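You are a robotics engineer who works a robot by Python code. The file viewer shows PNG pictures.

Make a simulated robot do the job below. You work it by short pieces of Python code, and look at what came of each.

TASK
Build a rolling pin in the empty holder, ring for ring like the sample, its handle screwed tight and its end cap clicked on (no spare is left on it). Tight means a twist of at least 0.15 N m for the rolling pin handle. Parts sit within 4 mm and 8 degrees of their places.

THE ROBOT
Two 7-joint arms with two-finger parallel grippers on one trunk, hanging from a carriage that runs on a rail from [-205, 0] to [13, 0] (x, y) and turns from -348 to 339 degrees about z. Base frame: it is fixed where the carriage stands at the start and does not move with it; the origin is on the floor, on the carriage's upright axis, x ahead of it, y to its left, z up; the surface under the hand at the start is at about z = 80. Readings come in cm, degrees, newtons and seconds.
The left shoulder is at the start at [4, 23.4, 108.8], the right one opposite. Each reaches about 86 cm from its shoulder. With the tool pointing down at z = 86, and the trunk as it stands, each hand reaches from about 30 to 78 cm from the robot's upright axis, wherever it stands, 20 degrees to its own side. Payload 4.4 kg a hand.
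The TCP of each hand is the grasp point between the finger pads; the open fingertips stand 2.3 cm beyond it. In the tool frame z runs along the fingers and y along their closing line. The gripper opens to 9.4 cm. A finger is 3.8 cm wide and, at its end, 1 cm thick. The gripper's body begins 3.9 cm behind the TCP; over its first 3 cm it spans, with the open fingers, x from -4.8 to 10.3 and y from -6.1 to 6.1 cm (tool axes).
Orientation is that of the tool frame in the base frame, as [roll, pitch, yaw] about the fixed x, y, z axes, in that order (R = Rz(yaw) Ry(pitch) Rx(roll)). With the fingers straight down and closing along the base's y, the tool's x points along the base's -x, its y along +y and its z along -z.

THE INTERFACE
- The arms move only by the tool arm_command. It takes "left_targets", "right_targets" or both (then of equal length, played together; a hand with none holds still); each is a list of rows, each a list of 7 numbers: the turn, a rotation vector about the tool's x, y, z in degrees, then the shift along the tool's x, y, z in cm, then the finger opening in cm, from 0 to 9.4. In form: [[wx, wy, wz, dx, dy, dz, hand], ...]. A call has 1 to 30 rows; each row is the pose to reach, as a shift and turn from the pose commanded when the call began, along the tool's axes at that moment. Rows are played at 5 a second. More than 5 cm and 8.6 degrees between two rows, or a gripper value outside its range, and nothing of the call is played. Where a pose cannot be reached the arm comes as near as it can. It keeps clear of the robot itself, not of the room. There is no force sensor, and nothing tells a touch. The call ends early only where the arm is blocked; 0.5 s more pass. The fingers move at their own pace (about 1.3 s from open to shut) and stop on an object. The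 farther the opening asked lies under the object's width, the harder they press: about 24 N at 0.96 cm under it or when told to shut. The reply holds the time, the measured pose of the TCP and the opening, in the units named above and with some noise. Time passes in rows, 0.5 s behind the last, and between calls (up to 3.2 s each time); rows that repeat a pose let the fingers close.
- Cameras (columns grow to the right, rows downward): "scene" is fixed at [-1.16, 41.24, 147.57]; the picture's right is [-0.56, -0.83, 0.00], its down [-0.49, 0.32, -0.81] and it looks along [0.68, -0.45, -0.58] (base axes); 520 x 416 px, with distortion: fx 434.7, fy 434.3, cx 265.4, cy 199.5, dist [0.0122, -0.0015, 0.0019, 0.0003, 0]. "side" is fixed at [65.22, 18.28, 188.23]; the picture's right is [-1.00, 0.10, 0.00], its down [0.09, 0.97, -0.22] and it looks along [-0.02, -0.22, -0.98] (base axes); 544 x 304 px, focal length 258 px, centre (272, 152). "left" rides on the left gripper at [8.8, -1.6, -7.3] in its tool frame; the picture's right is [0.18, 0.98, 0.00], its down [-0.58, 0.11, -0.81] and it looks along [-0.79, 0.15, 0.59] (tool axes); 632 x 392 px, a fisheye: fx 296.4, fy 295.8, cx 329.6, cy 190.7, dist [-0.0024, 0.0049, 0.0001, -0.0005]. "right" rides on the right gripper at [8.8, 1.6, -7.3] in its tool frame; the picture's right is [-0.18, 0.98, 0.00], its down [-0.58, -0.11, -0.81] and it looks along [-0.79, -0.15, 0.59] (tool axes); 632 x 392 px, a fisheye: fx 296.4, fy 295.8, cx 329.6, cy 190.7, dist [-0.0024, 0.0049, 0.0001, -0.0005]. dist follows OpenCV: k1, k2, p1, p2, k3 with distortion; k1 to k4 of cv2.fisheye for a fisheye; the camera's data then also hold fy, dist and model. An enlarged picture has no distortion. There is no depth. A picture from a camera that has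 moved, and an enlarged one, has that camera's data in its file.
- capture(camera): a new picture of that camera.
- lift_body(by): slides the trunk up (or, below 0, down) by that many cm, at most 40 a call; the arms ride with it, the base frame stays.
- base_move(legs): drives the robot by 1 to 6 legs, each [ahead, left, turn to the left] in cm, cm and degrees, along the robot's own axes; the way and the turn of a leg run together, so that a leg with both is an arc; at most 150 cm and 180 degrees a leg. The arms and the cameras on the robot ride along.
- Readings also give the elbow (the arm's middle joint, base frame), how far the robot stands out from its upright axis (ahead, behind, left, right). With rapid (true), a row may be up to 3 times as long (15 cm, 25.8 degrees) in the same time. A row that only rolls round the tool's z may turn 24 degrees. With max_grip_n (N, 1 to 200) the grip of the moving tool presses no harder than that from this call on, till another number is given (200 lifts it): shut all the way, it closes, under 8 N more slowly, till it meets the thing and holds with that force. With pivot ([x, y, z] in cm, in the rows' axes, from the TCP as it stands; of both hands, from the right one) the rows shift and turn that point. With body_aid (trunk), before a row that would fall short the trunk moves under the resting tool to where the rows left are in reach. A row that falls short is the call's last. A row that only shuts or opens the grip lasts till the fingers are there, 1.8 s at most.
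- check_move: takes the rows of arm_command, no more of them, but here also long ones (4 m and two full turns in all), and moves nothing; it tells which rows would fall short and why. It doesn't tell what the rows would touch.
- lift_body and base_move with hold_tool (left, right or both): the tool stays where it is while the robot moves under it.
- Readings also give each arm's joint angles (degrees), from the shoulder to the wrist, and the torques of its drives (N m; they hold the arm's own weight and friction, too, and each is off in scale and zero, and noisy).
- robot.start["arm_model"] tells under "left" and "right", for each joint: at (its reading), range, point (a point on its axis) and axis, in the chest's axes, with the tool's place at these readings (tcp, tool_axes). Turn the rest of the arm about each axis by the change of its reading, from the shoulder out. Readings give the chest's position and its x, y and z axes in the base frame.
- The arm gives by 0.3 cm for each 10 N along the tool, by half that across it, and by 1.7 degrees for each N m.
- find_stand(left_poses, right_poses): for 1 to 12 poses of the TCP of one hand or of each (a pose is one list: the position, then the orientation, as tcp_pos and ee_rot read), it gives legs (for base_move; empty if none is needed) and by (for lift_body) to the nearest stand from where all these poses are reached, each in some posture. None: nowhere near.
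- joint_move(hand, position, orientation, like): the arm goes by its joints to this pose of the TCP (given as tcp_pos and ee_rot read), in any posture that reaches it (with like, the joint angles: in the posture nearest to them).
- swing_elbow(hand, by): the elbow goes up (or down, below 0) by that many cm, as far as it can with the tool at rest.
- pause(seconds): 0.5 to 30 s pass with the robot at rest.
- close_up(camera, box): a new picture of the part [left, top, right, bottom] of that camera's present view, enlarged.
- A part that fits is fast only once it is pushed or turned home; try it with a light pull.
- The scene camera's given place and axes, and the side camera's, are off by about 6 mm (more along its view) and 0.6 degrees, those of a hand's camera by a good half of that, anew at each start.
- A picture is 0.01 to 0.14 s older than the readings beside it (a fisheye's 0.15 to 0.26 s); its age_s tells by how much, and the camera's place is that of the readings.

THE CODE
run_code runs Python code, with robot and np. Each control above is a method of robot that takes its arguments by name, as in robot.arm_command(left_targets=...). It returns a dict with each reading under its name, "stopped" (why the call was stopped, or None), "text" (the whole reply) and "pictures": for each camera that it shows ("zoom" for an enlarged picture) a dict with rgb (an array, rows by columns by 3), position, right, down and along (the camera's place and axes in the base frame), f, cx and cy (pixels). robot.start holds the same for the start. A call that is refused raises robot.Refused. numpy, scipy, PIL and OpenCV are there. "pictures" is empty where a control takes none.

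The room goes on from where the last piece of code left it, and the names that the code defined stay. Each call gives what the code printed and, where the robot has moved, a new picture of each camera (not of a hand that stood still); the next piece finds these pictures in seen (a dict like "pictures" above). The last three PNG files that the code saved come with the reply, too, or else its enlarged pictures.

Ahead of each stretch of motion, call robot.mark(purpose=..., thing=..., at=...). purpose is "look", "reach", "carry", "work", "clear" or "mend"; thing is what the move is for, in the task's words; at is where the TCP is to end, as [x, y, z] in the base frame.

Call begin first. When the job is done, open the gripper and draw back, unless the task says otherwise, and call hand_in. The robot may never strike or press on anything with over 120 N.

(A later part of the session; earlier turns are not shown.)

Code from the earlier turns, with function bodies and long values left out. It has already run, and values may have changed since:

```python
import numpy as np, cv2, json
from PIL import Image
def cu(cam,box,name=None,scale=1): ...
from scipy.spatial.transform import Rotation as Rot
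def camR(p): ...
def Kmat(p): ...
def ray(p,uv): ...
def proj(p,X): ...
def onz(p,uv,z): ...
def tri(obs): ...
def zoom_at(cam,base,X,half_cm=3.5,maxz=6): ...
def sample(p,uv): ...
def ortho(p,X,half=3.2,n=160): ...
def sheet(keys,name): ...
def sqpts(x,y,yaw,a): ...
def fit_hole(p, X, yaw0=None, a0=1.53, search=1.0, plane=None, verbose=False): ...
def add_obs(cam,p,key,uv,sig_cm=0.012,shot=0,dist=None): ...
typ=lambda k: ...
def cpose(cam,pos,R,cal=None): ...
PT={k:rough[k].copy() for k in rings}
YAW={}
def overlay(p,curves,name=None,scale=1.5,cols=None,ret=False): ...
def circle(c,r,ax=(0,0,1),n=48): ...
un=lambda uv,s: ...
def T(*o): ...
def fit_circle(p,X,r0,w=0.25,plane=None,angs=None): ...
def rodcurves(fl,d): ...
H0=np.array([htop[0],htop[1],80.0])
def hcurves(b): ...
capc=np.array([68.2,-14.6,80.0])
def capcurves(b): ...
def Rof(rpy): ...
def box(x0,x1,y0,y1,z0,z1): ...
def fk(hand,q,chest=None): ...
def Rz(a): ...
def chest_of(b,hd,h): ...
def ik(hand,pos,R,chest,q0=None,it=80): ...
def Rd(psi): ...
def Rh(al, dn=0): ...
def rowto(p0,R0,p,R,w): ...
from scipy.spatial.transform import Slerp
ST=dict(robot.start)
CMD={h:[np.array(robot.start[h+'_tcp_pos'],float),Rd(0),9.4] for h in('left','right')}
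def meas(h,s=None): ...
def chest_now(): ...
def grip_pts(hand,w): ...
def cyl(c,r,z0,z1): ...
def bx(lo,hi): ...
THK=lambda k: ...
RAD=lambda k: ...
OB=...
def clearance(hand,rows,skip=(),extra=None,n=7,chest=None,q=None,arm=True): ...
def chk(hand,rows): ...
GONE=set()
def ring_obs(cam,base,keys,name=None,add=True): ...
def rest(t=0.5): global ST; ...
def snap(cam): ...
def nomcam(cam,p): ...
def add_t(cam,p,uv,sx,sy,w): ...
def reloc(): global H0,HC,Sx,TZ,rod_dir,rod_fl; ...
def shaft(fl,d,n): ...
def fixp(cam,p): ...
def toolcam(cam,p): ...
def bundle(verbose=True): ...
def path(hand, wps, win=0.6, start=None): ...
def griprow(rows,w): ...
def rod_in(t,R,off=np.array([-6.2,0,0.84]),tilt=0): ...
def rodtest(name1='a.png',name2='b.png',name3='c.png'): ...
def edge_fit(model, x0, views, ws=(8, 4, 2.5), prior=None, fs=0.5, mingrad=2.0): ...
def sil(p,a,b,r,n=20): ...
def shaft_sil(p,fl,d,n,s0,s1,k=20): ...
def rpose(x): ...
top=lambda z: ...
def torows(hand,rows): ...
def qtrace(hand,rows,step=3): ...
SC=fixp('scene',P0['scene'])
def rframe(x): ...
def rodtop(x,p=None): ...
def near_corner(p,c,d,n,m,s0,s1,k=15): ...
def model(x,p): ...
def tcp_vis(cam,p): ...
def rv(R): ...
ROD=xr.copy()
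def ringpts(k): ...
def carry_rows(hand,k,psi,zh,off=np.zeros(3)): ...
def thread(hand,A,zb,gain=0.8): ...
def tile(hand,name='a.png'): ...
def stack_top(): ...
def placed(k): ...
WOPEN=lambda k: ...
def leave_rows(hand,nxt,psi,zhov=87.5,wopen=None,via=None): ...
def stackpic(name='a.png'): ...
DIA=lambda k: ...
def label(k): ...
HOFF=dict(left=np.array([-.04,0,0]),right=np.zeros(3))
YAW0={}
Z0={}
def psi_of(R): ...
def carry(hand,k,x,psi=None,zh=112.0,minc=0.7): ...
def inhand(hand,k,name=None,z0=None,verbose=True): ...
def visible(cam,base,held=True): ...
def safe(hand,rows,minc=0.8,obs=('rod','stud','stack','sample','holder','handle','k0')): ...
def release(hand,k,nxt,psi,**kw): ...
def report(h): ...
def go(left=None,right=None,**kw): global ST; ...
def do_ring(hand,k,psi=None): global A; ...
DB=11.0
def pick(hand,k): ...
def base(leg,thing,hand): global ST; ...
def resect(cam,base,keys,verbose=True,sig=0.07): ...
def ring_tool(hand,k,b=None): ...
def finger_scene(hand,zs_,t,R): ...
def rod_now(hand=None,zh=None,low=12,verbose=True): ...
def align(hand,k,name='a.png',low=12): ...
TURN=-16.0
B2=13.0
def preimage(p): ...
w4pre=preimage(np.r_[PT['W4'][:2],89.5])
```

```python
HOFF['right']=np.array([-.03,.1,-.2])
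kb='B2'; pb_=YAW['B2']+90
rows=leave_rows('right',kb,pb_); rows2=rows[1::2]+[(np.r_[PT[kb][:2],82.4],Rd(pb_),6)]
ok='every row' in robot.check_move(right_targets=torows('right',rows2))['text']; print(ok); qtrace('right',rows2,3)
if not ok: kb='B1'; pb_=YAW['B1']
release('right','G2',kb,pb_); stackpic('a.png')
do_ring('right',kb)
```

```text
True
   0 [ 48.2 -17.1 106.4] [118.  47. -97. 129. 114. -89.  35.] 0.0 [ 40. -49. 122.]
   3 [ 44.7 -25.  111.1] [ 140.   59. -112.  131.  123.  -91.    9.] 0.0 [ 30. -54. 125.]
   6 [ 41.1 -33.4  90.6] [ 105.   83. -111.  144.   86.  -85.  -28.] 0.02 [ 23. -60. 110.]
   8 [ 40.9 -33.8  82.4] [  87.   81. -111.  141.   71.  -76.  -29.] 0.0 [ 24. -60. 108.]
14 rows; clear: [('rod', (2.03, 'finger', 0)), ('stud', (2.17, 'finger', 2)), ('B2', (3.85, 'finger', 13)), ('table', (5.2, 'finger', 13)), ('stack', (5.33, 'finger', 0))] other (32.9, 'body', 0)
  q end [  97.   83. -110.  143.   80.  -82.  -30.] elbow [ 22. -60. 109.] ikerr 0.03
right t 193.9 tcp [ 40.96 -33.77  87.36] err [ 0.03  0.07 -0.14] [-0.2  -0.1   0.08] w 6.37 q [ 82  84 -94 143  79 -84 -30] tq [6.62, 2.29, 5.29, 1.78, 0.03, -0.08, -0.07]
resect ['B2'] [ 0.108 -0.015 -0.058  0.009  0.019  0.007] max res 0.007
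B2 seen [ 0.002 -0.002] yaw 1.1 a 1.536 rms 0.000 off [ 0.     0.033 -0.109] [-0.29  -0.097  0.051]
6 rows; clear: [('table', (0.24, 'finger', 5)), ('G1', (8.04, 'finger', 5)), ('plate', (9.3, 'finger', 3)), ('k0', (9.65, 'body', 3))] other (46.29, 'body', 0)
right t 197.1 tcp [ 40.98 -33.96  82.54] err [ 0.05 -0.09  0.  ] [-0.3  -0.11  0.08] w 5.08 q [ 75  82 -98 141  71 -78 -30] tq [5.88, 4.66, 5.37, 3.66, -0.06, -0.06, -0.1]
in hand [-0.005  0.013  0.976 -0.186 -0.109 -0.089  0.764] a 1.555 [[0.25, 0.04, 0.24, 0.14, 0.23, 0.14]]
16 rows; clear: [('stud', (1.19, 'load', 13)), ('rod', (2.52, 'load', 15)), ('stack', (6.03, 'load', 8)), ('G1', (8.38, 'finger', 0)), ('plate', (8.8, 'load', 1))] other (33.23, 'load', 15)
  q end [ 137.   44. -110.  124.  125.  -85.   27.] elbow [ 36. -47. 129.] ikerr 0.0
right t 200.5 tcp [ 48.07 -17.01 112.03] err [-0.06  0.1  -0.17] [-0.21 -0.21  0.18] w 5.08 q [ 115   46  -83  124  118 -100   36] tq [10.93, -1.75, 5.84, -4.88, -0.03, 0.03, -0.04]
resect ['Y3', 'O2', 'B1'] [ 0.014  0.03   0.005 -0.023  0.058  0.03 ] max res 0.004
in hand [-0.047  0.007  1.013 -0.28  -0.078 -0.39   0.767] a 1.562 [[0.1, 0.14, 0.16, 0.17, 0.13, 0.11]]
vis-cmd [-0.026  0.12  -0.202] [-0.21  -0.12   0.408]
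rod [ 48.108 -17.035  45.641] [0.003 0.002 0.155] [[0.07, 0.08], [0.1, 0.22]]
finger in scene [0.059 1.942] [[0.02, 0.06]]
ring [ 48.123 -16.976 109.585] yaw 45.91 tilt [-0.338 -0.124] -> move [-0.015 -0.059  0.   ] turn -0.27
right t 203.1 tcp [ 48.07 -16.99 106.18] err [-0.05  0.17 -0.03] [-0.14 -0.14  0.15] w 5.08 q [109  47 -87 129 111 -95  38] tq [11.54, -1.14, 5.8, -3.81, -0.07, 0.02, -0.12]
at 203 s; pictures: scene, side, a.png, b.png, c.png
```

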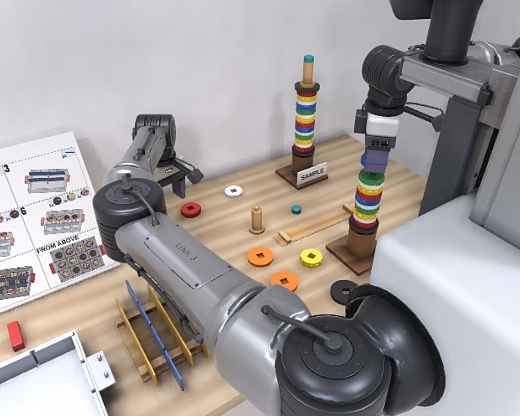

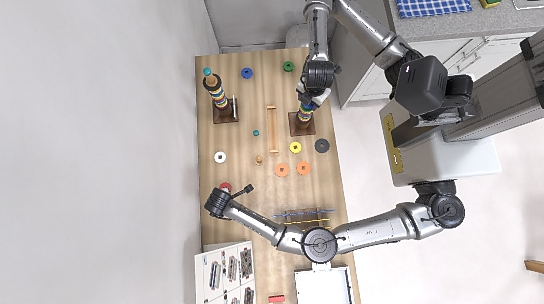

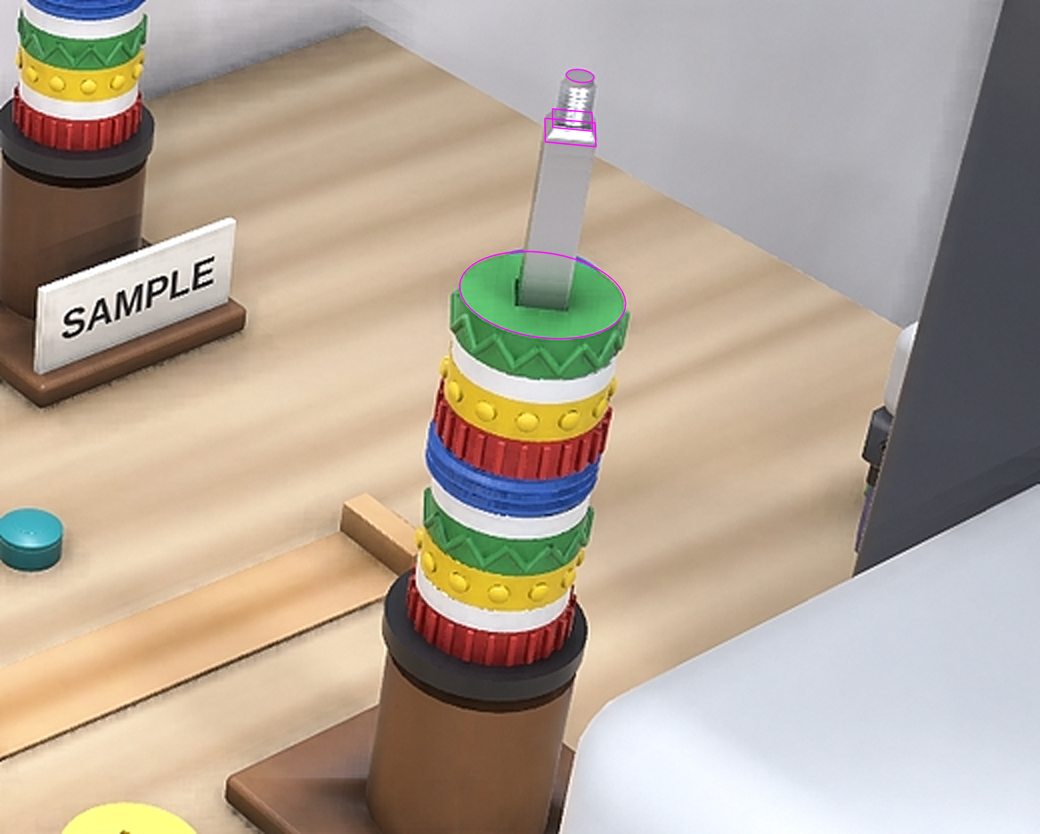

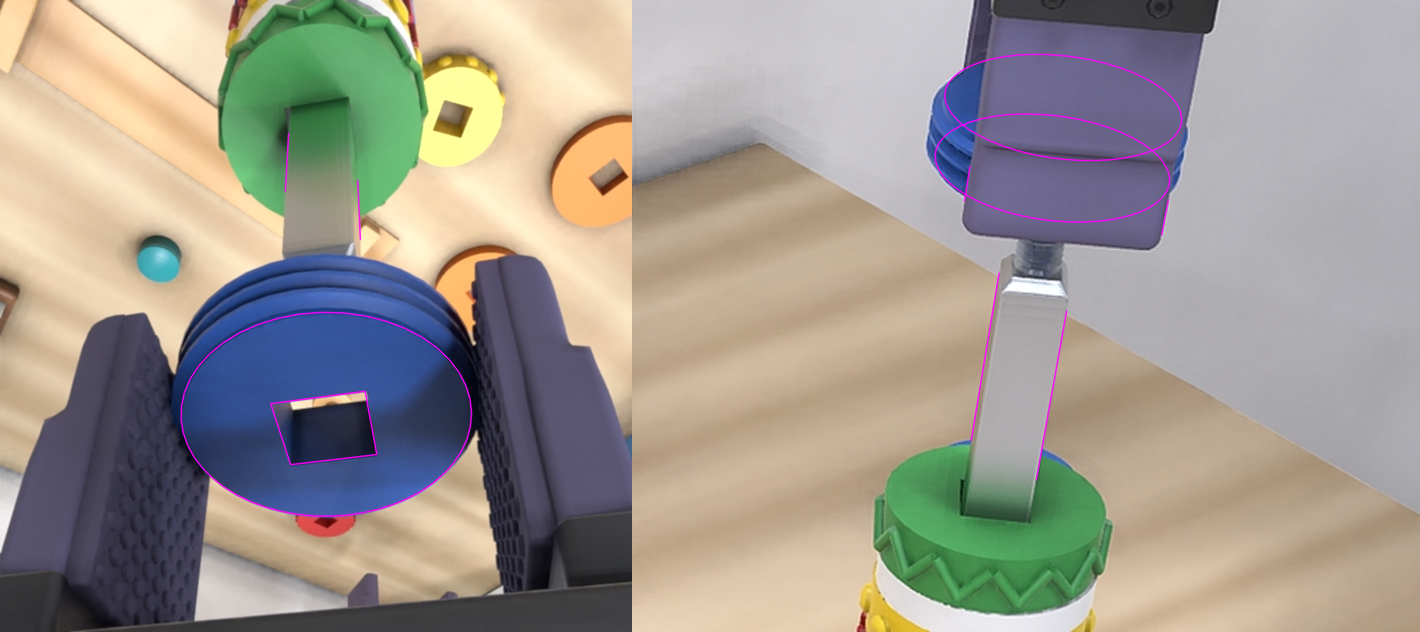

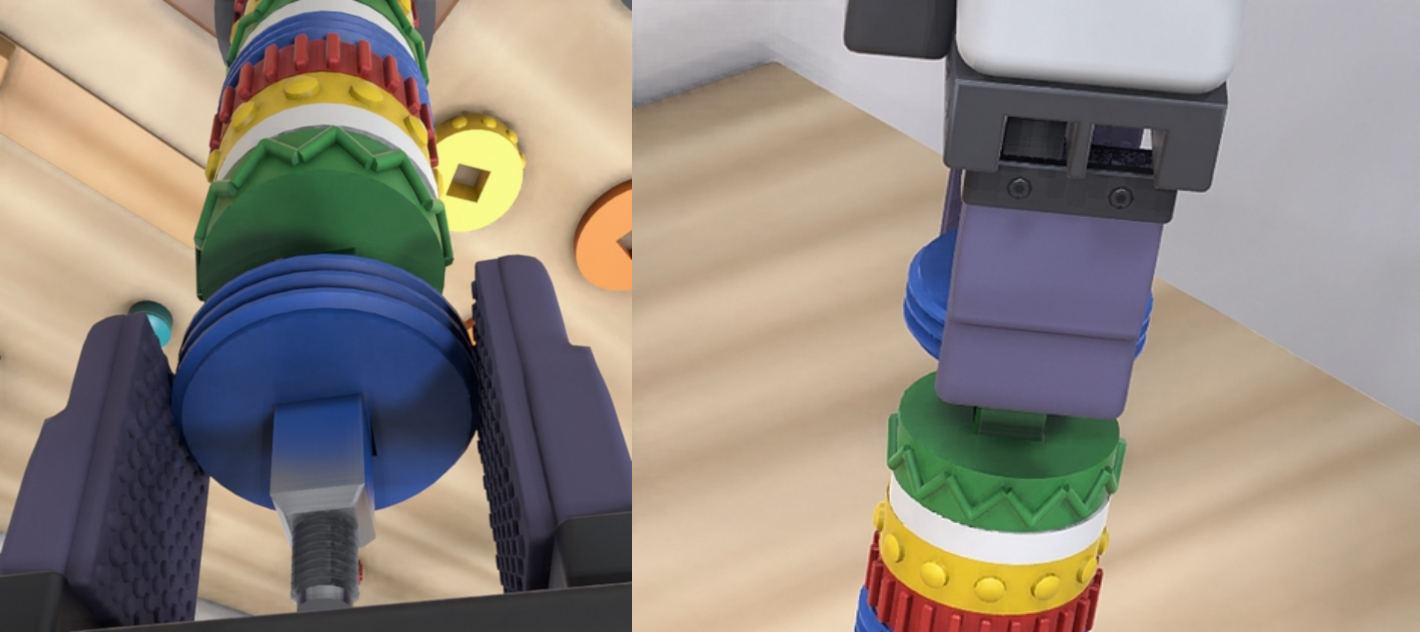

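```python
ch2=chest_of(B2,TURN,0)
ql=np.array(ST['left_joint angles'])
for nm,p_,psi in[('W4',np.r_[PT['W4'][:2],82.4],-3),('top',np.r_[ROD[:2],112],45),('Y3',np.r_[PT['Y3'][:2],82.4],21),('Y3b',np.r_[PT['Y3'][:2],82.4],-69),('R3',np.r_[PT['R3'][:2],82.4],-2),('K1',np.r_[PT['K1'][:2],82.4],-28),('K1b',np.r_[PT['K1'][:2],82.4],62),('handle',np.r_[H0[:2],85],45),('htop',np.r_[ROD[:2],114],45),('htop2',np.r_[ROD[:2],112],-135),('cap',np.r_[capc[:2],82.4],45),('ctop',np.r_[ROD[:2],118],45)]:
    q,e,pts=ik('left',p_,Rd(psi),ch2,ql); print(nm,q.round(0),round(e,2),pts[3].round(0))
def Rhu(al,dn=0): return Rh(al,dn)@Rz(180)
for up in(1,0):
  for al in(30,45,60,75):
    for z in(94,99):
        Rr=(Rh if up else Rhu)(al,5); out=[]
        for back in(0.5,6.5):
            p_=np.r_[ROD[:2],z]-Rr[:,2]*back
            q,e,pts=ik('right',p_,Rr,ch2,np.array([80,60,-100,130,-40,-30,-60 if up else 120.])); out.append('%s %.1f el %s'%(q.round(0),e,pts[3].round(0)))
        print(up,al,z,' | '.join(out))
```

```text
W4 [ 82.  13. -93.  43.  88. -81.  44.] 0.0 [ 60.  16. 104.]
top [ 134.    7. -106.  101.  132.  -76.  143.] 0.0 [ 50.  15. 134.]
Y3 [ 81.  26. -98. 119.  77. -83. 131.] 0.0 [ 60.  25. 103.]
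Y3b [  83.   26. -100.  119.   78.  -82.   41.] 0.0 [ 60.  25. 104.]
R3 [ 82.  34. -94.  67.  87. -80.  47.] 0.0 [ 60.  30. 104.]
K1 [  80.   18. -102.  133.   73.  -86.  105.] 0.0 [ 60.  20. 102.]
K1b [  46.   16.  -71.  133.   58. -115.  172.] 2.91 [51. 21. 84.]
handle [ 85.  33. -95.  97.  84. -83. 126.] 0.0 [ 60.  29. 105.]
htop [ 134.    7. -103.   99.  132.  -79.  143.] 0.0 [ 50.  15. 134.]
htop2 [121.   9. -92. 101. 121. -87. -28.] 0.0 [ 55.  15. 128.]
cap [ 82.  13. -95.  78.  84. -82. 126.] 0.0 [ 60.  17. 104.]
ctop [133.   8. -98.  94. 133. -86. 143.] 0.0 [ 50.  16. 134.]
1 30 94 [  78.   51. -110.  144.  -30.  -53.  -82.] 1.8 el [ 27. -57. 102.] | [  74.   63. -110.  144.  -35.  -48.  -84.] 9.5 el [ 19. -60. 102.]
1 30 99 [  88.   51. -110.  144.  -20.  -54.  -82.] 5.6 el [ 28. -57. 107.] | [  86.   66. -110.  144.  -22.  -48.  -85.] 14.3 el [ 18. -60. 107.]
1 45 94 [  81.   55. -110.  141.  -38.  -29.  -73.] 0.0 el [ 25. -58. 104.] | [  78.   68. -108.  144.  -46.  -21.  -69.] 1.9 el [ 16. -60. 104.]
1 45 99 [  90.   56. -110.  144.  -27.  -29.  -75.] 0.4 el [ 25. -58. 108.] | [  90.   70. -110.  144.  -31.  -20.  -74.] 5.7 el [ 16. -61. 108.]
1 60 94 [ 67.  58. -91. 134. -62.  -2. -51.] 0.0 el [ 22. -58. 100.] | [ 36.  66. -55. 136. -59.  15. -57.] 0.0 el [ 13. -59.  95.]
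1 60 99 [ 82.  59. -99. 137. -46.  -4. -57.] 0.0 el [ 23. -59. 105.] | [ 57.  70. -70. 139. -51.  10. -54.] 0.0 el [ 14. -60. 101.]
1 75 94 [ 42.  52. -57. 127. -55.  31. -60.] 0.0 el [ 20. -55.  91.] | [ 33.  58. -44. 126. -47.  40. -67.] 0.0 el [ 15. -57.  92.]
1 75 99 [ 53.  54. -63. 130. -51.  27. -56.] 0.0 el [ 22. -57.  96.] | [ 43.  61. -49. 129. -42.  36. -63.] 0.0 el [ 16. -58.  96.]
0 30 94 [  78.   51. -110.  144.  -30.  -53.   98.] 1.8 el [ 27. -57. 102.] | [  74.   63. -110.  144.  -35.  -48.   96.] 9.5 el [ 19. -60. 102.]
0 30 99 [  88.   51. -110.  144.  -20.  -54.   98.] 5.6 el [ 28. -57. 107.] | [  86.   66. -110.  144.  -22.  -48.   95.] 14.4 el [ 18. -60. 107.]
0 45 94 [  81.   55. -110.  141.  -38.  -29.  107.] 0.0 el [ 25. -58. 104.] | [  78.   68. -108.  144.  -46.  -21.  111.] 1.9 el [ 16. -60. 104.]
0 45 99 [  90.   56. -110.  144.  -27.  -29.  105.] 0.4 el [ 25. -58. 108.] | [  90.   70. -110.  144.  -31.  -20.  106.] 5.7 el [ 16. -61. 108.]
0 60 94 [ 67.  58. -91. 134. -62.  -2. 129.] 0.0 el [ 22. -58. 100.] | [ 36.  66. -55. 136. -58.  15. 123.] 0.0 el [ 13. -59.  96.]
0 60 99 [ 82.  59. -99. 137. -46.  -4. 123.] 0.0 el [ 23. -59. 105.] | [ 57.  70. -70. 140. -51.  10. 125.] 0.0 el [ 14. -60. 101.]
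0 75 94 [ 42.  52. -57. 127. -55.  31. 119.] 0.0 el [ 20. -55.  91.] | [ 33.  58. -44. 126. -47.  40. 113.] 0.0 el [ 15. -57.  92.]
0 75 99 [ 54.  54. -63. 130. -51.  27. 124.] 0.0 el [ 22. -57.  96.] | [ 44.  61. -49. 129. -42.  36. 117.] 0.0 el [ 16. -58.  96.]
at 203 s; pictures: none, as the robot has not moved
```

```python
release('right','B2',np.array([53,-34,101.]),70,wopen=7.4); stackpic('a.png')
c0={h:[CMD[h][0].copy(),CMD[h][1].copy()] for h in CMD}
base([B2-DB,0,TURN],'white ring (ring 13)','left')
for h in CMD:
    CMD[h][0]=np.r_[B2,0,0]+Rz(TURN)@(c0[h][0]-[DB,0,0]); CMD[h][1]=Rz(TURN)@c0[h][1]; report(h)
```

```text
11 rows; clear: [('stud', (1.4, 'finger', 3)), ('rod', (2.41, 'finger', 0)), ('stack', (3.9, 'finger', 0)), ('k0', (14.13, 'finger', 10)), ('holder', (14.8, 'finger', 10))] other (32.75, 'body', 0)
  q end [ 121.   68. -112.  121.  103.  -90.  -20.] elbow [ 30. -57. 117.] ikerr 0.0
right t 206.9 tcp [ 52.98 -33.83 100.86] err [-0.02  0.17 -0.14] [-0.29 -0.21  0.1 ] w 7.37 q [101  69 -88 121  99 -98 -18] tq [10.02, -1.52, 6.66, -1.01, 0.0, -0.03, -0.01]
time: 209.4
left_tcp_pos: [84.06, -5.44, 89.52]
left_ee_rot: [179.7, 0.2, 177.0]
left_width: 6.23
left_joint angles: [88.1, 14.4, -91.9, 47.5, 90.0, -87.0, 46.3]
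left_joint torques: [20.96, 1.36, 4.23, 0.28, -0.05, -0.13, 0.19]
left_elbow: [60.25, 17.16, 107.42]
right_tcp_pos: [43.46, -44.15, 100.94]
right_ee_rot: [-179.8, -0.2, -126.2]
right_width: 7.37
right_joint angles: [101.0, 69.3, -88.3, 121.0, 99.2, -98.4, -17.7]
right_joint torques: [9.74, -1.82, 6.88, -1.78, 0.03, -0.08, -0.03]
right_elbow: [15.89, -60.67, 111.85]
trunk travel left (down, up): [-22.4, 54.6]
robot x, y, heading: [13.08, 0.15, -16.1]
stands out: [75.3, 9.4, 36.8, 64.4]
chest position: [12.66, 0.05, 108.72]
chest axes: [[0.9607, -0.2775, 0.0001], [0.2775, 0.9607, 0.0], [-0.0001, 0.0, 1.0]]
left t 209.9 tcp [84.05 -5.45 89.51] err [-0.07 -0.42  0.01] [ 0.29 -0.22  0.01] w 6.23 q [ 88  14 -92  48  90 -87  46] tq [21.43, 1.46, 4.42, 0.1, -0.09, -0.09, 0.18]
right t 209.9 tcp [ 43.44 -44.16 100.94] err [-0.33 -0.12 -0.06] [-0.36  0.02 -0.2 ] w 7.37 q [101  69 -88 121  99 -98 -18] tq [10.17, -1.7, 7.01, -1.35, 0.01, -0.07, -0.07]
left t 209.9 tcp [84.05 -5.45 89.51] err [-0.3  -0.2   0.01] [ 0.29 -0.22  0.01] w 6.23 q [ 88  14 -92  48  90 -87  46] tq [21.43, 1.46, 4.42, 0.1, -0.09, -0.09, 0.18]
right t 209.9 tcp [ 43.44 -44.16 100.94] err [-0.56  0.1  -0.06] [-0.36  0.02 -0.2 ] w 7.37 q [101  69 -88 121  99 -98 -18] tq [10.17, -1.7, 7.01, -1.35, 0.01, -0.07, -0.07]
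at 210 s; pictures: scene, right, left, side, a.png
```

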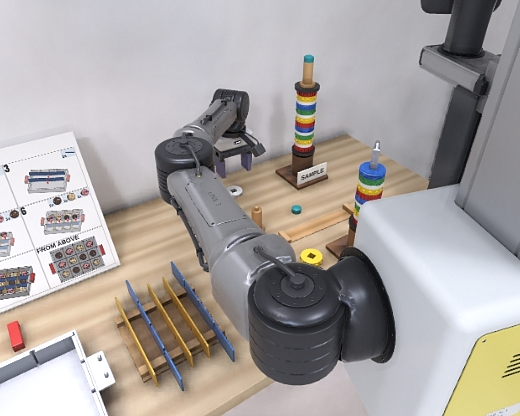

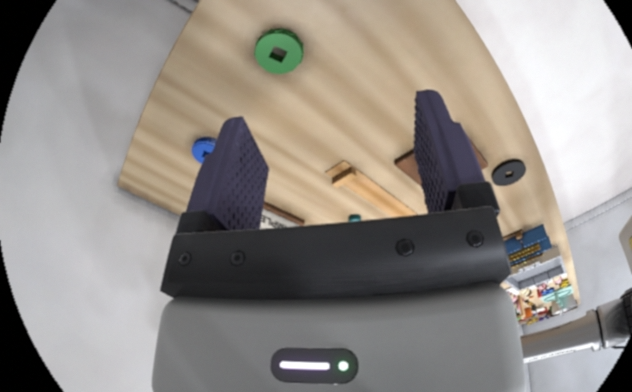

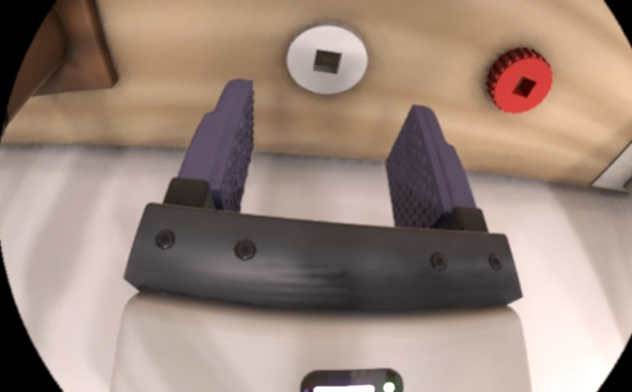

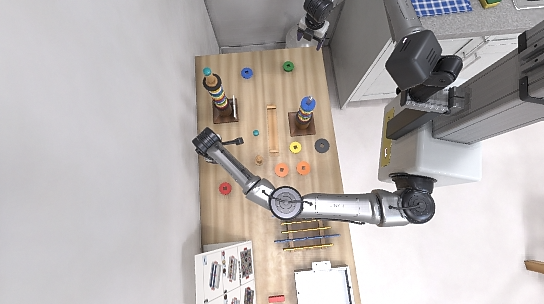

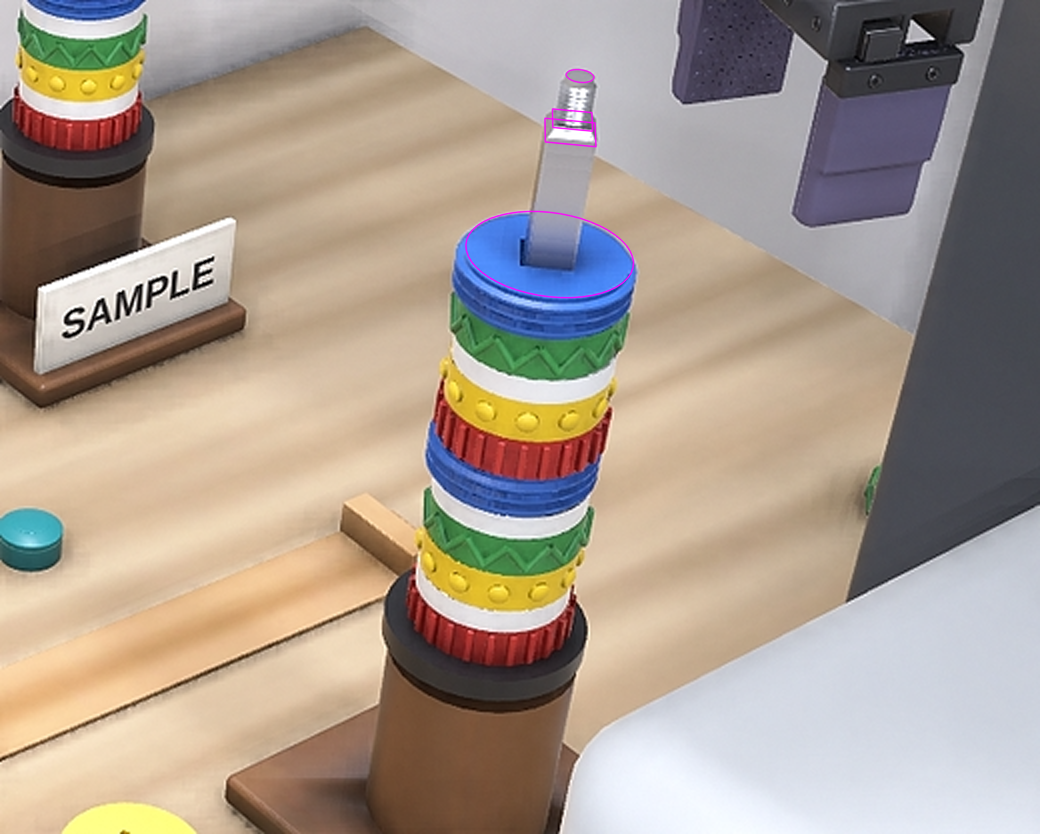

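```python
for h,ks in(('left',['W4','R3']),('right',['G1','K1'])):
    b=snap(h); resect(h,b,ks,sig=1.0); t,R=tcp_vis(h,b); print(h,t-CMD[h][0],rv(R@CMD[h][1].T),'read',meas(h)[0]-CMD[h][0])
    CMD[h][0]=.75*t+.25*meas(h)[0]; CMD[h][1]=Rot.from_matrix([R,meas(h)[1]]).mean().as_matrix()
    print(CMD[h][0],psi_of(CMD[h][1]))
R0=Rd(YAW['W4'])
rows=[(np.r_[PT['W4'][:2],82.4],R0,6),(np.r_[PT['W4'][:2],86],R0,6),(np.r_[ROD[:2],112]+[8,2,0],Rd(38),6),(np.r_[ROD[:2],112.5],Rd(45.5),6),(np.r_[ROD[:2],106],Rd(45.5),6)]
chk('left',rows); qtrace('left',rows,1)
```

```text
resect ['W4', 'R3'] [ 0.101 -0.028  0.023  0.007  0.003  0.032] max res 0.001
left [-0.479 -0.07   0.009] [ 0.261 -0.32   0.052] read [-0.301 -0.201  0.01 ]
[83.917 -5.351 89.509] -2.9814044859433646
resect ['G1', 'K1'] [-0.041  0.001 -0.01   0.006  0.016 -0.046] max res 0.003
right [-0.401  0.159 -0.139] [-0.427 -0.082  0.054] read [-0.561  0.1   -0.06 ]
[ 43.56  -44.115 100.88 ] 53.926802391371645
check: every row is in reach
   0 [84.4 -5.2 82.4] [ 82.  12. -93.  42.  88. -81.  43.] 0.0 [ 60.  16. 104.]
   1 [84.4 -5.2 86. ] [ 85.  13. -92.  44.  89. -84.  44.] 0.0 [ 60.  16. 106.]
   2 [ 56.1 -15.  112. ] [119.  13. -96.  93. 119. -90. 132.] 0.0 [ 56.  18. 127.]
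   3 [ 48.1 -17.  112.5] [ 131.    7. -103.  100.  130.  -79.  145.] 0.0 [ 51.  15. 133.]
   4 [ 48.1 -17.  106. ] [ 133.    5. -113.  105.  130.  -67.  144.] 0.0 [ 50.  14. 133.]
at 210 s; pictures: scene, side, 536_zoom.png, 538_zoom.png, 539_zoom.png
```

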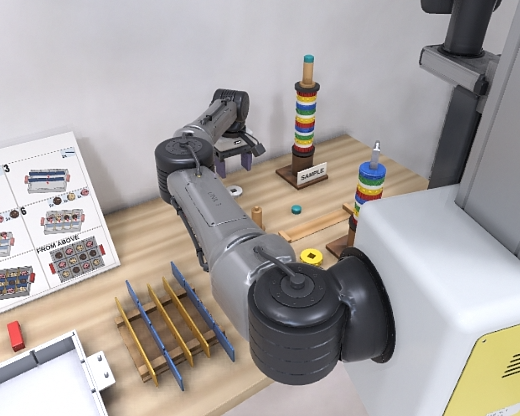

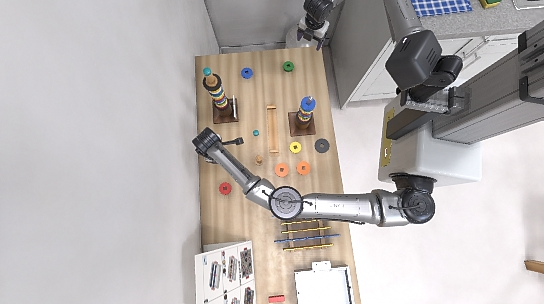

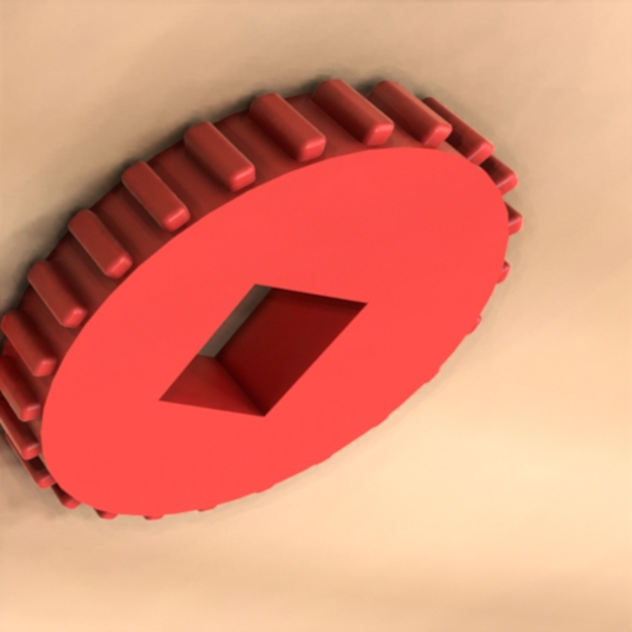

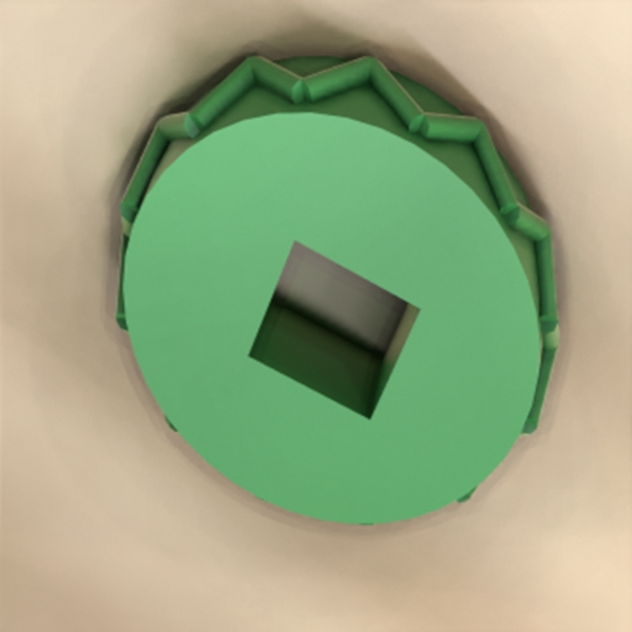

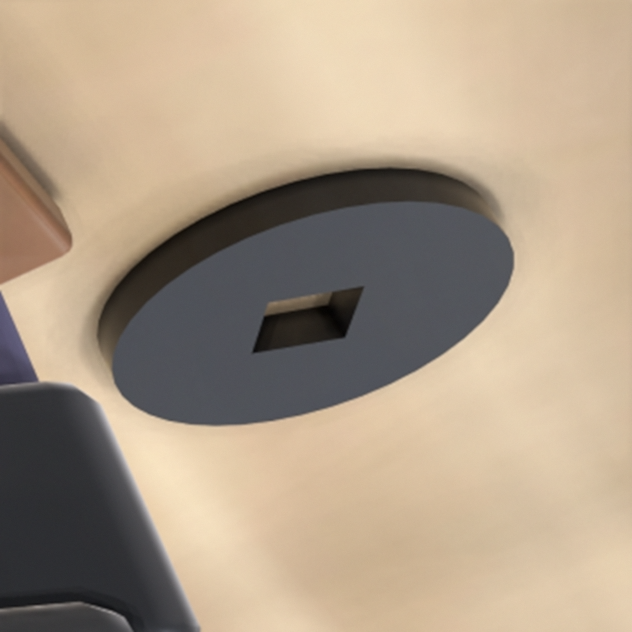

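```python
def pick(hand,k):
    xy,off=ring_tool(hand,k); zg=82.43 if THK(k)<1 else 82.5
    off[2]*=.5
    tgt=np.r_[xy,zg]-off; Z0[k]=zg-80+.02; YAW0[k]=(psi_of(CMD[hand][1])-YAW[k]+45)%90-45
    robot.mark(purpose='reach',thing=label(k),at=[float(v) for v in tgt])
    rows=path(hand,[(tgt+[0,0,1.2],Rd(psi_of(CMD[hand][1])),None,9),(tgt,None,None,5)],win=0.5); clearance(hand,rows,skip=(k,),n=4,arm=False)
    r=robot.check_move(**{hand+'_targets':torows(hand,rows)}); assert 'every row is in reach' in r['text'],r['text']
    go(**{hand:griprow(rows,DIA(k)-.42)},max_grip_n=7)
    w=ST[hand+'_width']; assert DIA(k)-.25<w<DIA(k)+.6,w
    x,hh,z,im=inhand(hand,k); assert abs(x[0])<.3 and abs(x[1])<.15 and abs(x[4])+abs(x[5])<3
    OB.pop(k); GONE.add(k); return x
HOFF['left']=np.array([-.05,0,0])
x=pick('left','W4'); carry('left','W4',x); A=align('left','W4','b.png',ROD[2]-stack_top()-1)
```

```text
resect ['W4', 'R3'] [ 0.095 -0.027  0.023  0.013  0.012  0.042] max res 0.002
W4 seen [0.005 0.002] yaw -3.1 a 1.533 rms 0.001 off [-0.044  0.029 -0.001] [-0.002 -0.044  0.02 ]
7 rows; clear: [('table', (0.13, 'finger', 6)), ('handle', (4.26, 'cam', 6)), ('wall', (4.32, 'body', 5)), ('R3', (6.25, 'finger', 6))] other (40.34, 'cam', 0)
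left t 213.3 tcp [84.39 -5.31 82.43] err [-0.   -0.04 -0.  ] [-0.29  0.12 -0.02] w 4.73 q [ 82  12 -92  41  87 -82  43] tq [20.89, 1.43, 3.56, 0.17, 0.05, 0.0, 0.17]
in hand [ 0.024 -0.007  1.694  0.204 -0.264 -0.099  0.763] a 1.520 [[0.03, 0.06, 0.05, 0.04, 0.18, 0.08]]
19 rows; clear: [('stud', (1.04, 'load', 16)), ('rod', (2.32, 'load', 18)), ('wall', (3.31, 'wrist', 0)), ('handle', (4.3, 'cam', 0)), ('stack', (6.74, 'load', 18))] other (10.63, 'cam', 18)
  q end [ 134.    7. -106.  100.  132.  -76.  143.] elbow [ 50.  15. 134.] ikerr 0.0
left t 217.4 tcp [ 48.18 -16.96 112.12] err [0.02 0.02 0.12] [-0.07 -0.07 -0.21] w 4.73 q [114   9 -84 100 115 -94 155] tq [14.33, 5.18, 4.96, -4.22, 0.06, 0.07, 0.15]
resect ['K1'] [-0.015  0.001 -0.081  0.002 -0.002  0.   ] max res 0.003
in hand [ 0.015 -0.004  1.711  0.127 -0.29  -0.059  0.768] a 1.527 [[0.11, 0.15, 0.16, 0.21, 0.2, 0.11]]
vis-cmd [ 0.006  0.047 -0.037] [-0.024 -0.087 -0.266]
rod [ 48.091 -17.008  46.497] [0.002 0.003 0.159] [[0.26, 0.46], [0.21, 0.21]]
finger in scene [-0.009  1.961] [[0.07, 0.05]]
ring [ 48.177 -16.924 109.452] yaw 45.22 tilt [ 0.078 -0.221] -> move [-0.086 -0.084  0.   ] turn 1.28
at 218 s; pictures: scene, left, side, b.png
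```

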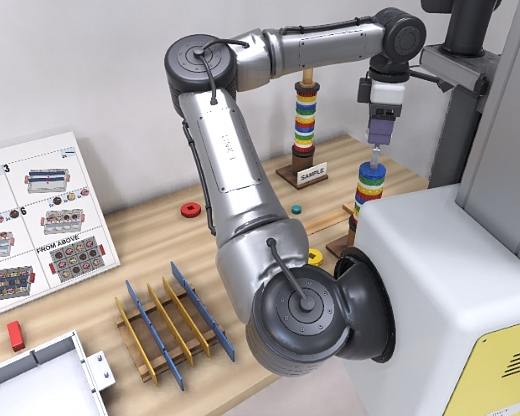

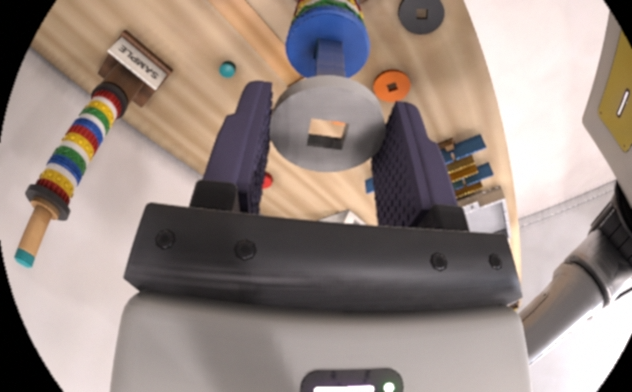

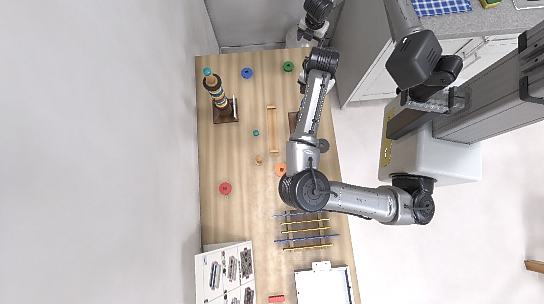

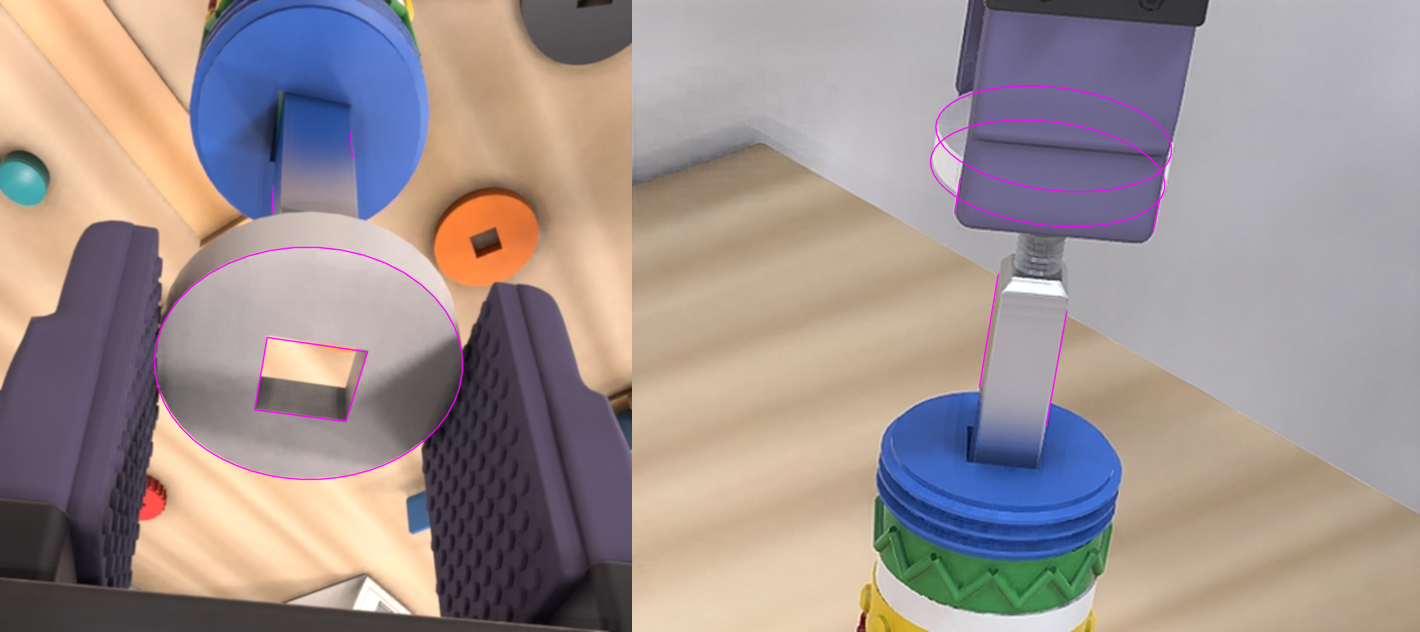

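```python
A['dyaw']=0.3; thread('left',A,103.15); tile('left','c.png')
sv=OB['stack']; OB['stack']=cyl(ROD,2.65,88,stack_top()+.8)
for psi in(21,-69):
    rows=leave_rows('left','Y3',psi,zhov=86.5,wopen=6.3,via=[(np.r_[PT['Y3'][:2]+[1,1.5],102],Rd(psi),None,20)]); clearance('left',rows[5:]+path('left',[(np.r_[PT['Y3'][:2],82.5],None,None,8)],start=rows[-1]),skip=('Y3','table'))
OB['stack']=sv
```

```text
left t 220.0 tcp [ 48.17 -17.03 105.57] err [ 0.08  0.01 -0.13] [-0.14 -0.   -0.01] w 4.73 q [109   9 -88 105 110 -90 158] tq [14.9, 5.04, 5.34, -3.39, -0.11, 0.07, 0.21]
18 rows; clear: [('plate', (0.56, 'finger', 15)), ('k0', (1.9, 'cam', 17)), ('stud', (2.01, 'finger', 0)), ('holder', (2.1, 'cam', 17)), ('O2', (2.18, 'finger', 17)), ('stack', (2.37, 'wrist', 10)), ('rod', (2.71, 'finger', 0))] other (12.76, 'cam', 0)
  q end [  93.   24. -111.  118.   83.  -72.  132.] elbow [ 60.  23. 109.] ikerr 0.0
27 rows; clear: [('stud', (1.63, 'finger', 1)), ('plate', (1.86, 'finger', 26)), ('cradle', (2.14, 'finger', 26)), ('stack', (2.37, 'wrist', 19)), ('rod', (2.74, 'finger', 1)), ('k0', (3.09, 'body', 24)), ('holder', (3.32, 'body', 26))] other (12.51, 'cam', 0)
  q end [  91.   24. -108.  118.   82.  -74.   42.] elbow [ 60.  24. 108.] ikerr 0.0
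at 220 s; pictures: scene, left, side, c.png
```

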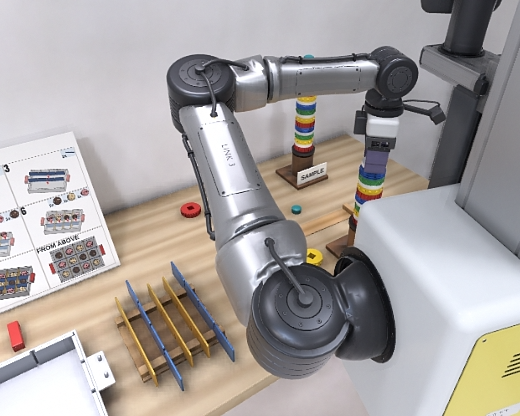

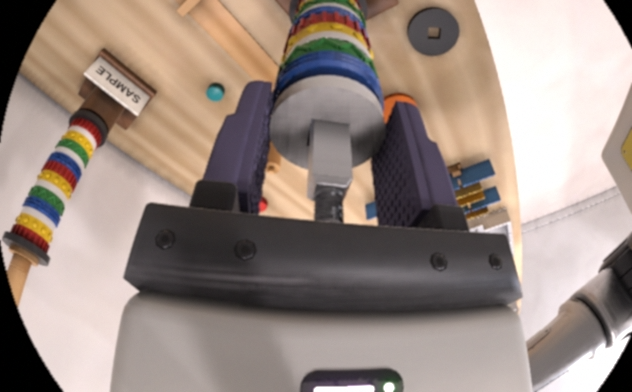

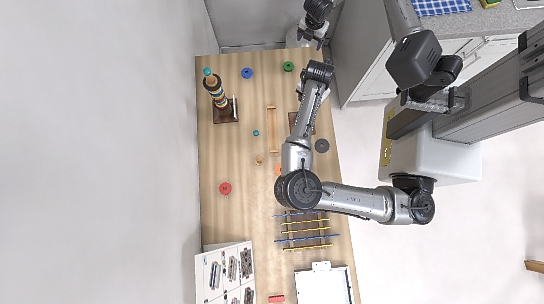

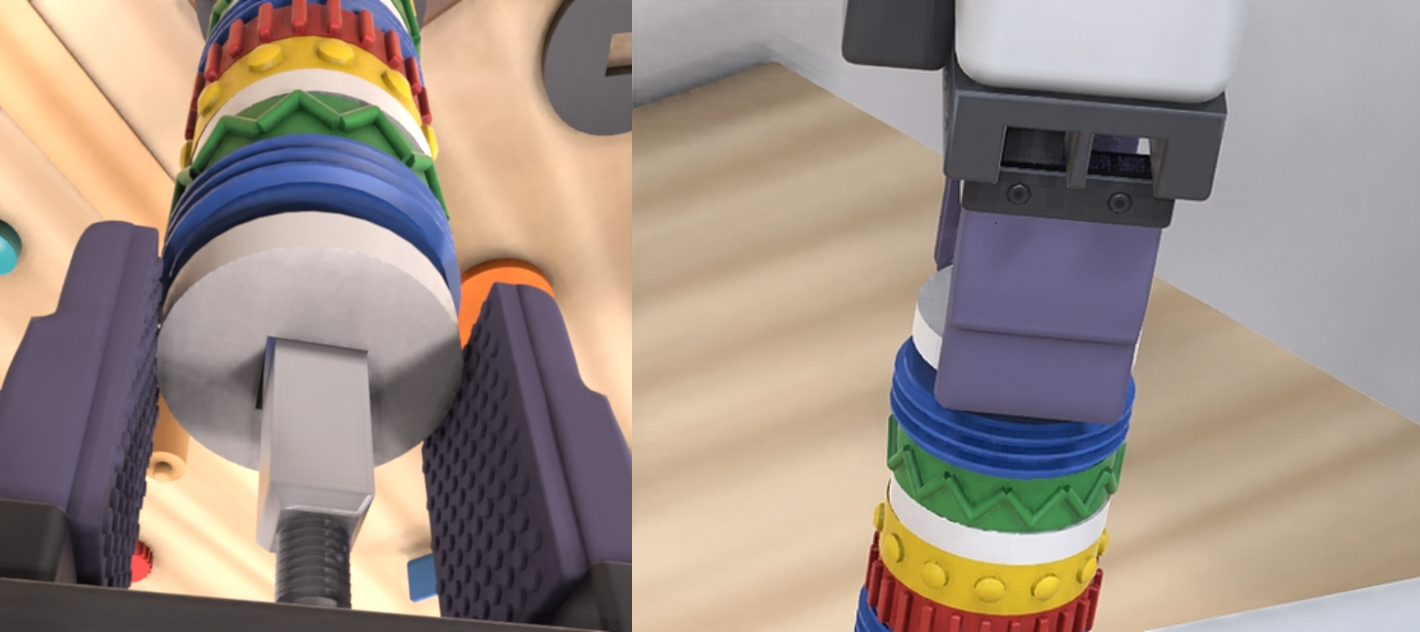

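```python
def carry_rows(hand,k,psi,zh,off=np.zeros(3)):
    p,R,w=CMD[hand]; tg=np.r_[ROD[:2],zh]-off; d=p[:2]-tg[:2]; L=np.linalg.norm(d); d/=L
    a=min(8.5,L); R2=Rd(psi); sl=Slerp([0,1],Rot.from_matrix([R,R2]))
    first=[(p+[0,0,3.5],None,None,10)]+([(np.r_[p[:2],102],None,None,21)] if L<14 else [])
    wps=first+[(np.r_[tg[:2]+d*a,zh-.3],sl(.85 if L>=14 else .55).as_matrix(),None,21),(np.r_[tg[:2]+d*2.5,zh+.5],R2,None,14),(tg,None,None,7)]
    return path(hand,wps,win=0.7)
def rod_now(hand=None,zh=None,low=12,verbose=True):
    zs_=fixp('scene',zoom_at('scene',SC,np.r_[ROD[:2],106],3)); V=[zs_]+([fixp(hand,zh)] if hand else [])
    def model(x,p):
        c,d,n,m=rframe([x[0],x[1],ROD[2],45.4,0,0])
        if p is zs_: return shaft_sil(p,c,d,n,-max(min(low,7),.5),-.1)
        return shaft_sil(p,c,d,n,-max(low,1.9),-1.7)
    x,sd,res=edge_fit(model,[ROD[0],ROD[1]],V if low>2 else V[:1],ws=(5,3,2),prior=np.array([.03,.03]))
    if verbose: print('rod',x,sd,res)
    return np.r_[x,45.4],V,[model(x,p) for p in V]
release('left','W4','Y3',YAW['Y3'],zhov=86.5,wopen=6.3,via=[(np.r_[PT['Y3'][:2]+[1,1.5],102],Rd(YAW['Y3']),None,20)]); stackpic('a.png')
HOFF['left']=np.array([.02,.05,0])
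x=pick('left','Y3'); carry('left','Y3',x); A=align('left','Y3','b.png',ROD[2]-stack_top()-.6)
```

```text
14 rows; clear: [('stud', (2.01, 'finger', 2)), ('rod', (2.11, 'finger', 0)), ('stack', (2.37, 'wrist', 12)), ('Y3', (2.85, 'finger', 13)), ('k0', (2.9, 'body', 13))] other (10.71, 'cam', 0)
  q end [  99.   24. -111.  120.   89.  -71.  132.] elbow [ 60.  23. 113.] ikerr 0.0
left t 224.1 tcp [52.03 -6.5  86.52] err [-0.01 -0.12  0.02] [-0.07  0.19  0.14] w 6.36 q [ 88  26 -98 120  84 -83 132] tq [14.9, 2.49, 5.42, 1.73, -0.1, 0.06, 0.23]
resect ['Y3', 'O2', 'O1'] [-0.068  0.076 -0.063  0.027 -0.011  0.037] max res 0.005
Y3 seen [-0.002  0.001] yaw 20.8 a 1.532 rms 0.000 off [-0.022 -0.102  0.043] [0.019 0.051 0.063]
6 rows; clear: [('table', (0.18, 'finger', 5)), ('plate', (0.64, 'finger', 3)), ('k0', (1.97, 'cam', 3)), ('O2', (2.11, 'finger', 5))] other (25.29, 'cam', 0)
left t 227.3 tcp [52.15 -6.29 82.38] err [ 0.09  0.01 -0.1 ] [-0.13  0.06  0.04] w 5.11 q [  85   26 -102  118   79  -80  131] tq [15.65, 1.37, 6.27, 1.58, 0.06, 0.03, 0.24]
in hand [ 0.026 -0.002  1.158  0.28  -0.013  0.039  0.765] a 1.521 [[0.1, 0.15, 0.1, 0.07, 0.14, 0.15]]
16 rows; clear: [('stud', (1.06, 'load', 13)), ('plate', (1.2, 'finger', 0)), ('k0', (1.97, 'cam', 0)), ('holder', (2.18, 'cam', 0)), ('rod', (2.33, 'load', 15))] other (10.65, 'cam', 15)
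  q end [ 134.    7. -106.  100.  133.  -76.  143.] elbow [ 50.  15. 134.] ikerr 0.0
left t 230.7 tcp [ 48.21 -17.07 112.03] err [ 0.12 -0.04  0.03] [ 0.14  0.14 -0.09] w 5.11 q [114   8 -84 100 115 -95 156] tq [15.0, 5.6, 5.25, -4.51, -0.01, 0.05, 0.24]
resect ['K1'] [-0.048  0.116  0.041 -0.058 -0.017  0.01 ] max res 0.002
in hand [ 0.01  -0.002  1.176  0.248 -0.038 -0.033  0.767] a 1.526 [[0.18, 0.13, 0.13, 0.17, 0.21, 0.08]]
vis-cmd [-0.034  0.015 -0.014] [ 0.189  0.083 -0.235]
rod [ 48.073 -16.994] [0.003 0.004] [[0.14, 0.13], [1.51, 0.86]]
finger in scene [-0.016  1.936] [[0.04, 0.07]]
ring [ 48.07 -16.99 109.41] yaw 45.21 tilt [ 0.087 -0.24 ] -> move [ 0.004 -0.004  0.   ] turn 0.19
at 231 s; pictures: scene, left, side, a.png, b.png
```

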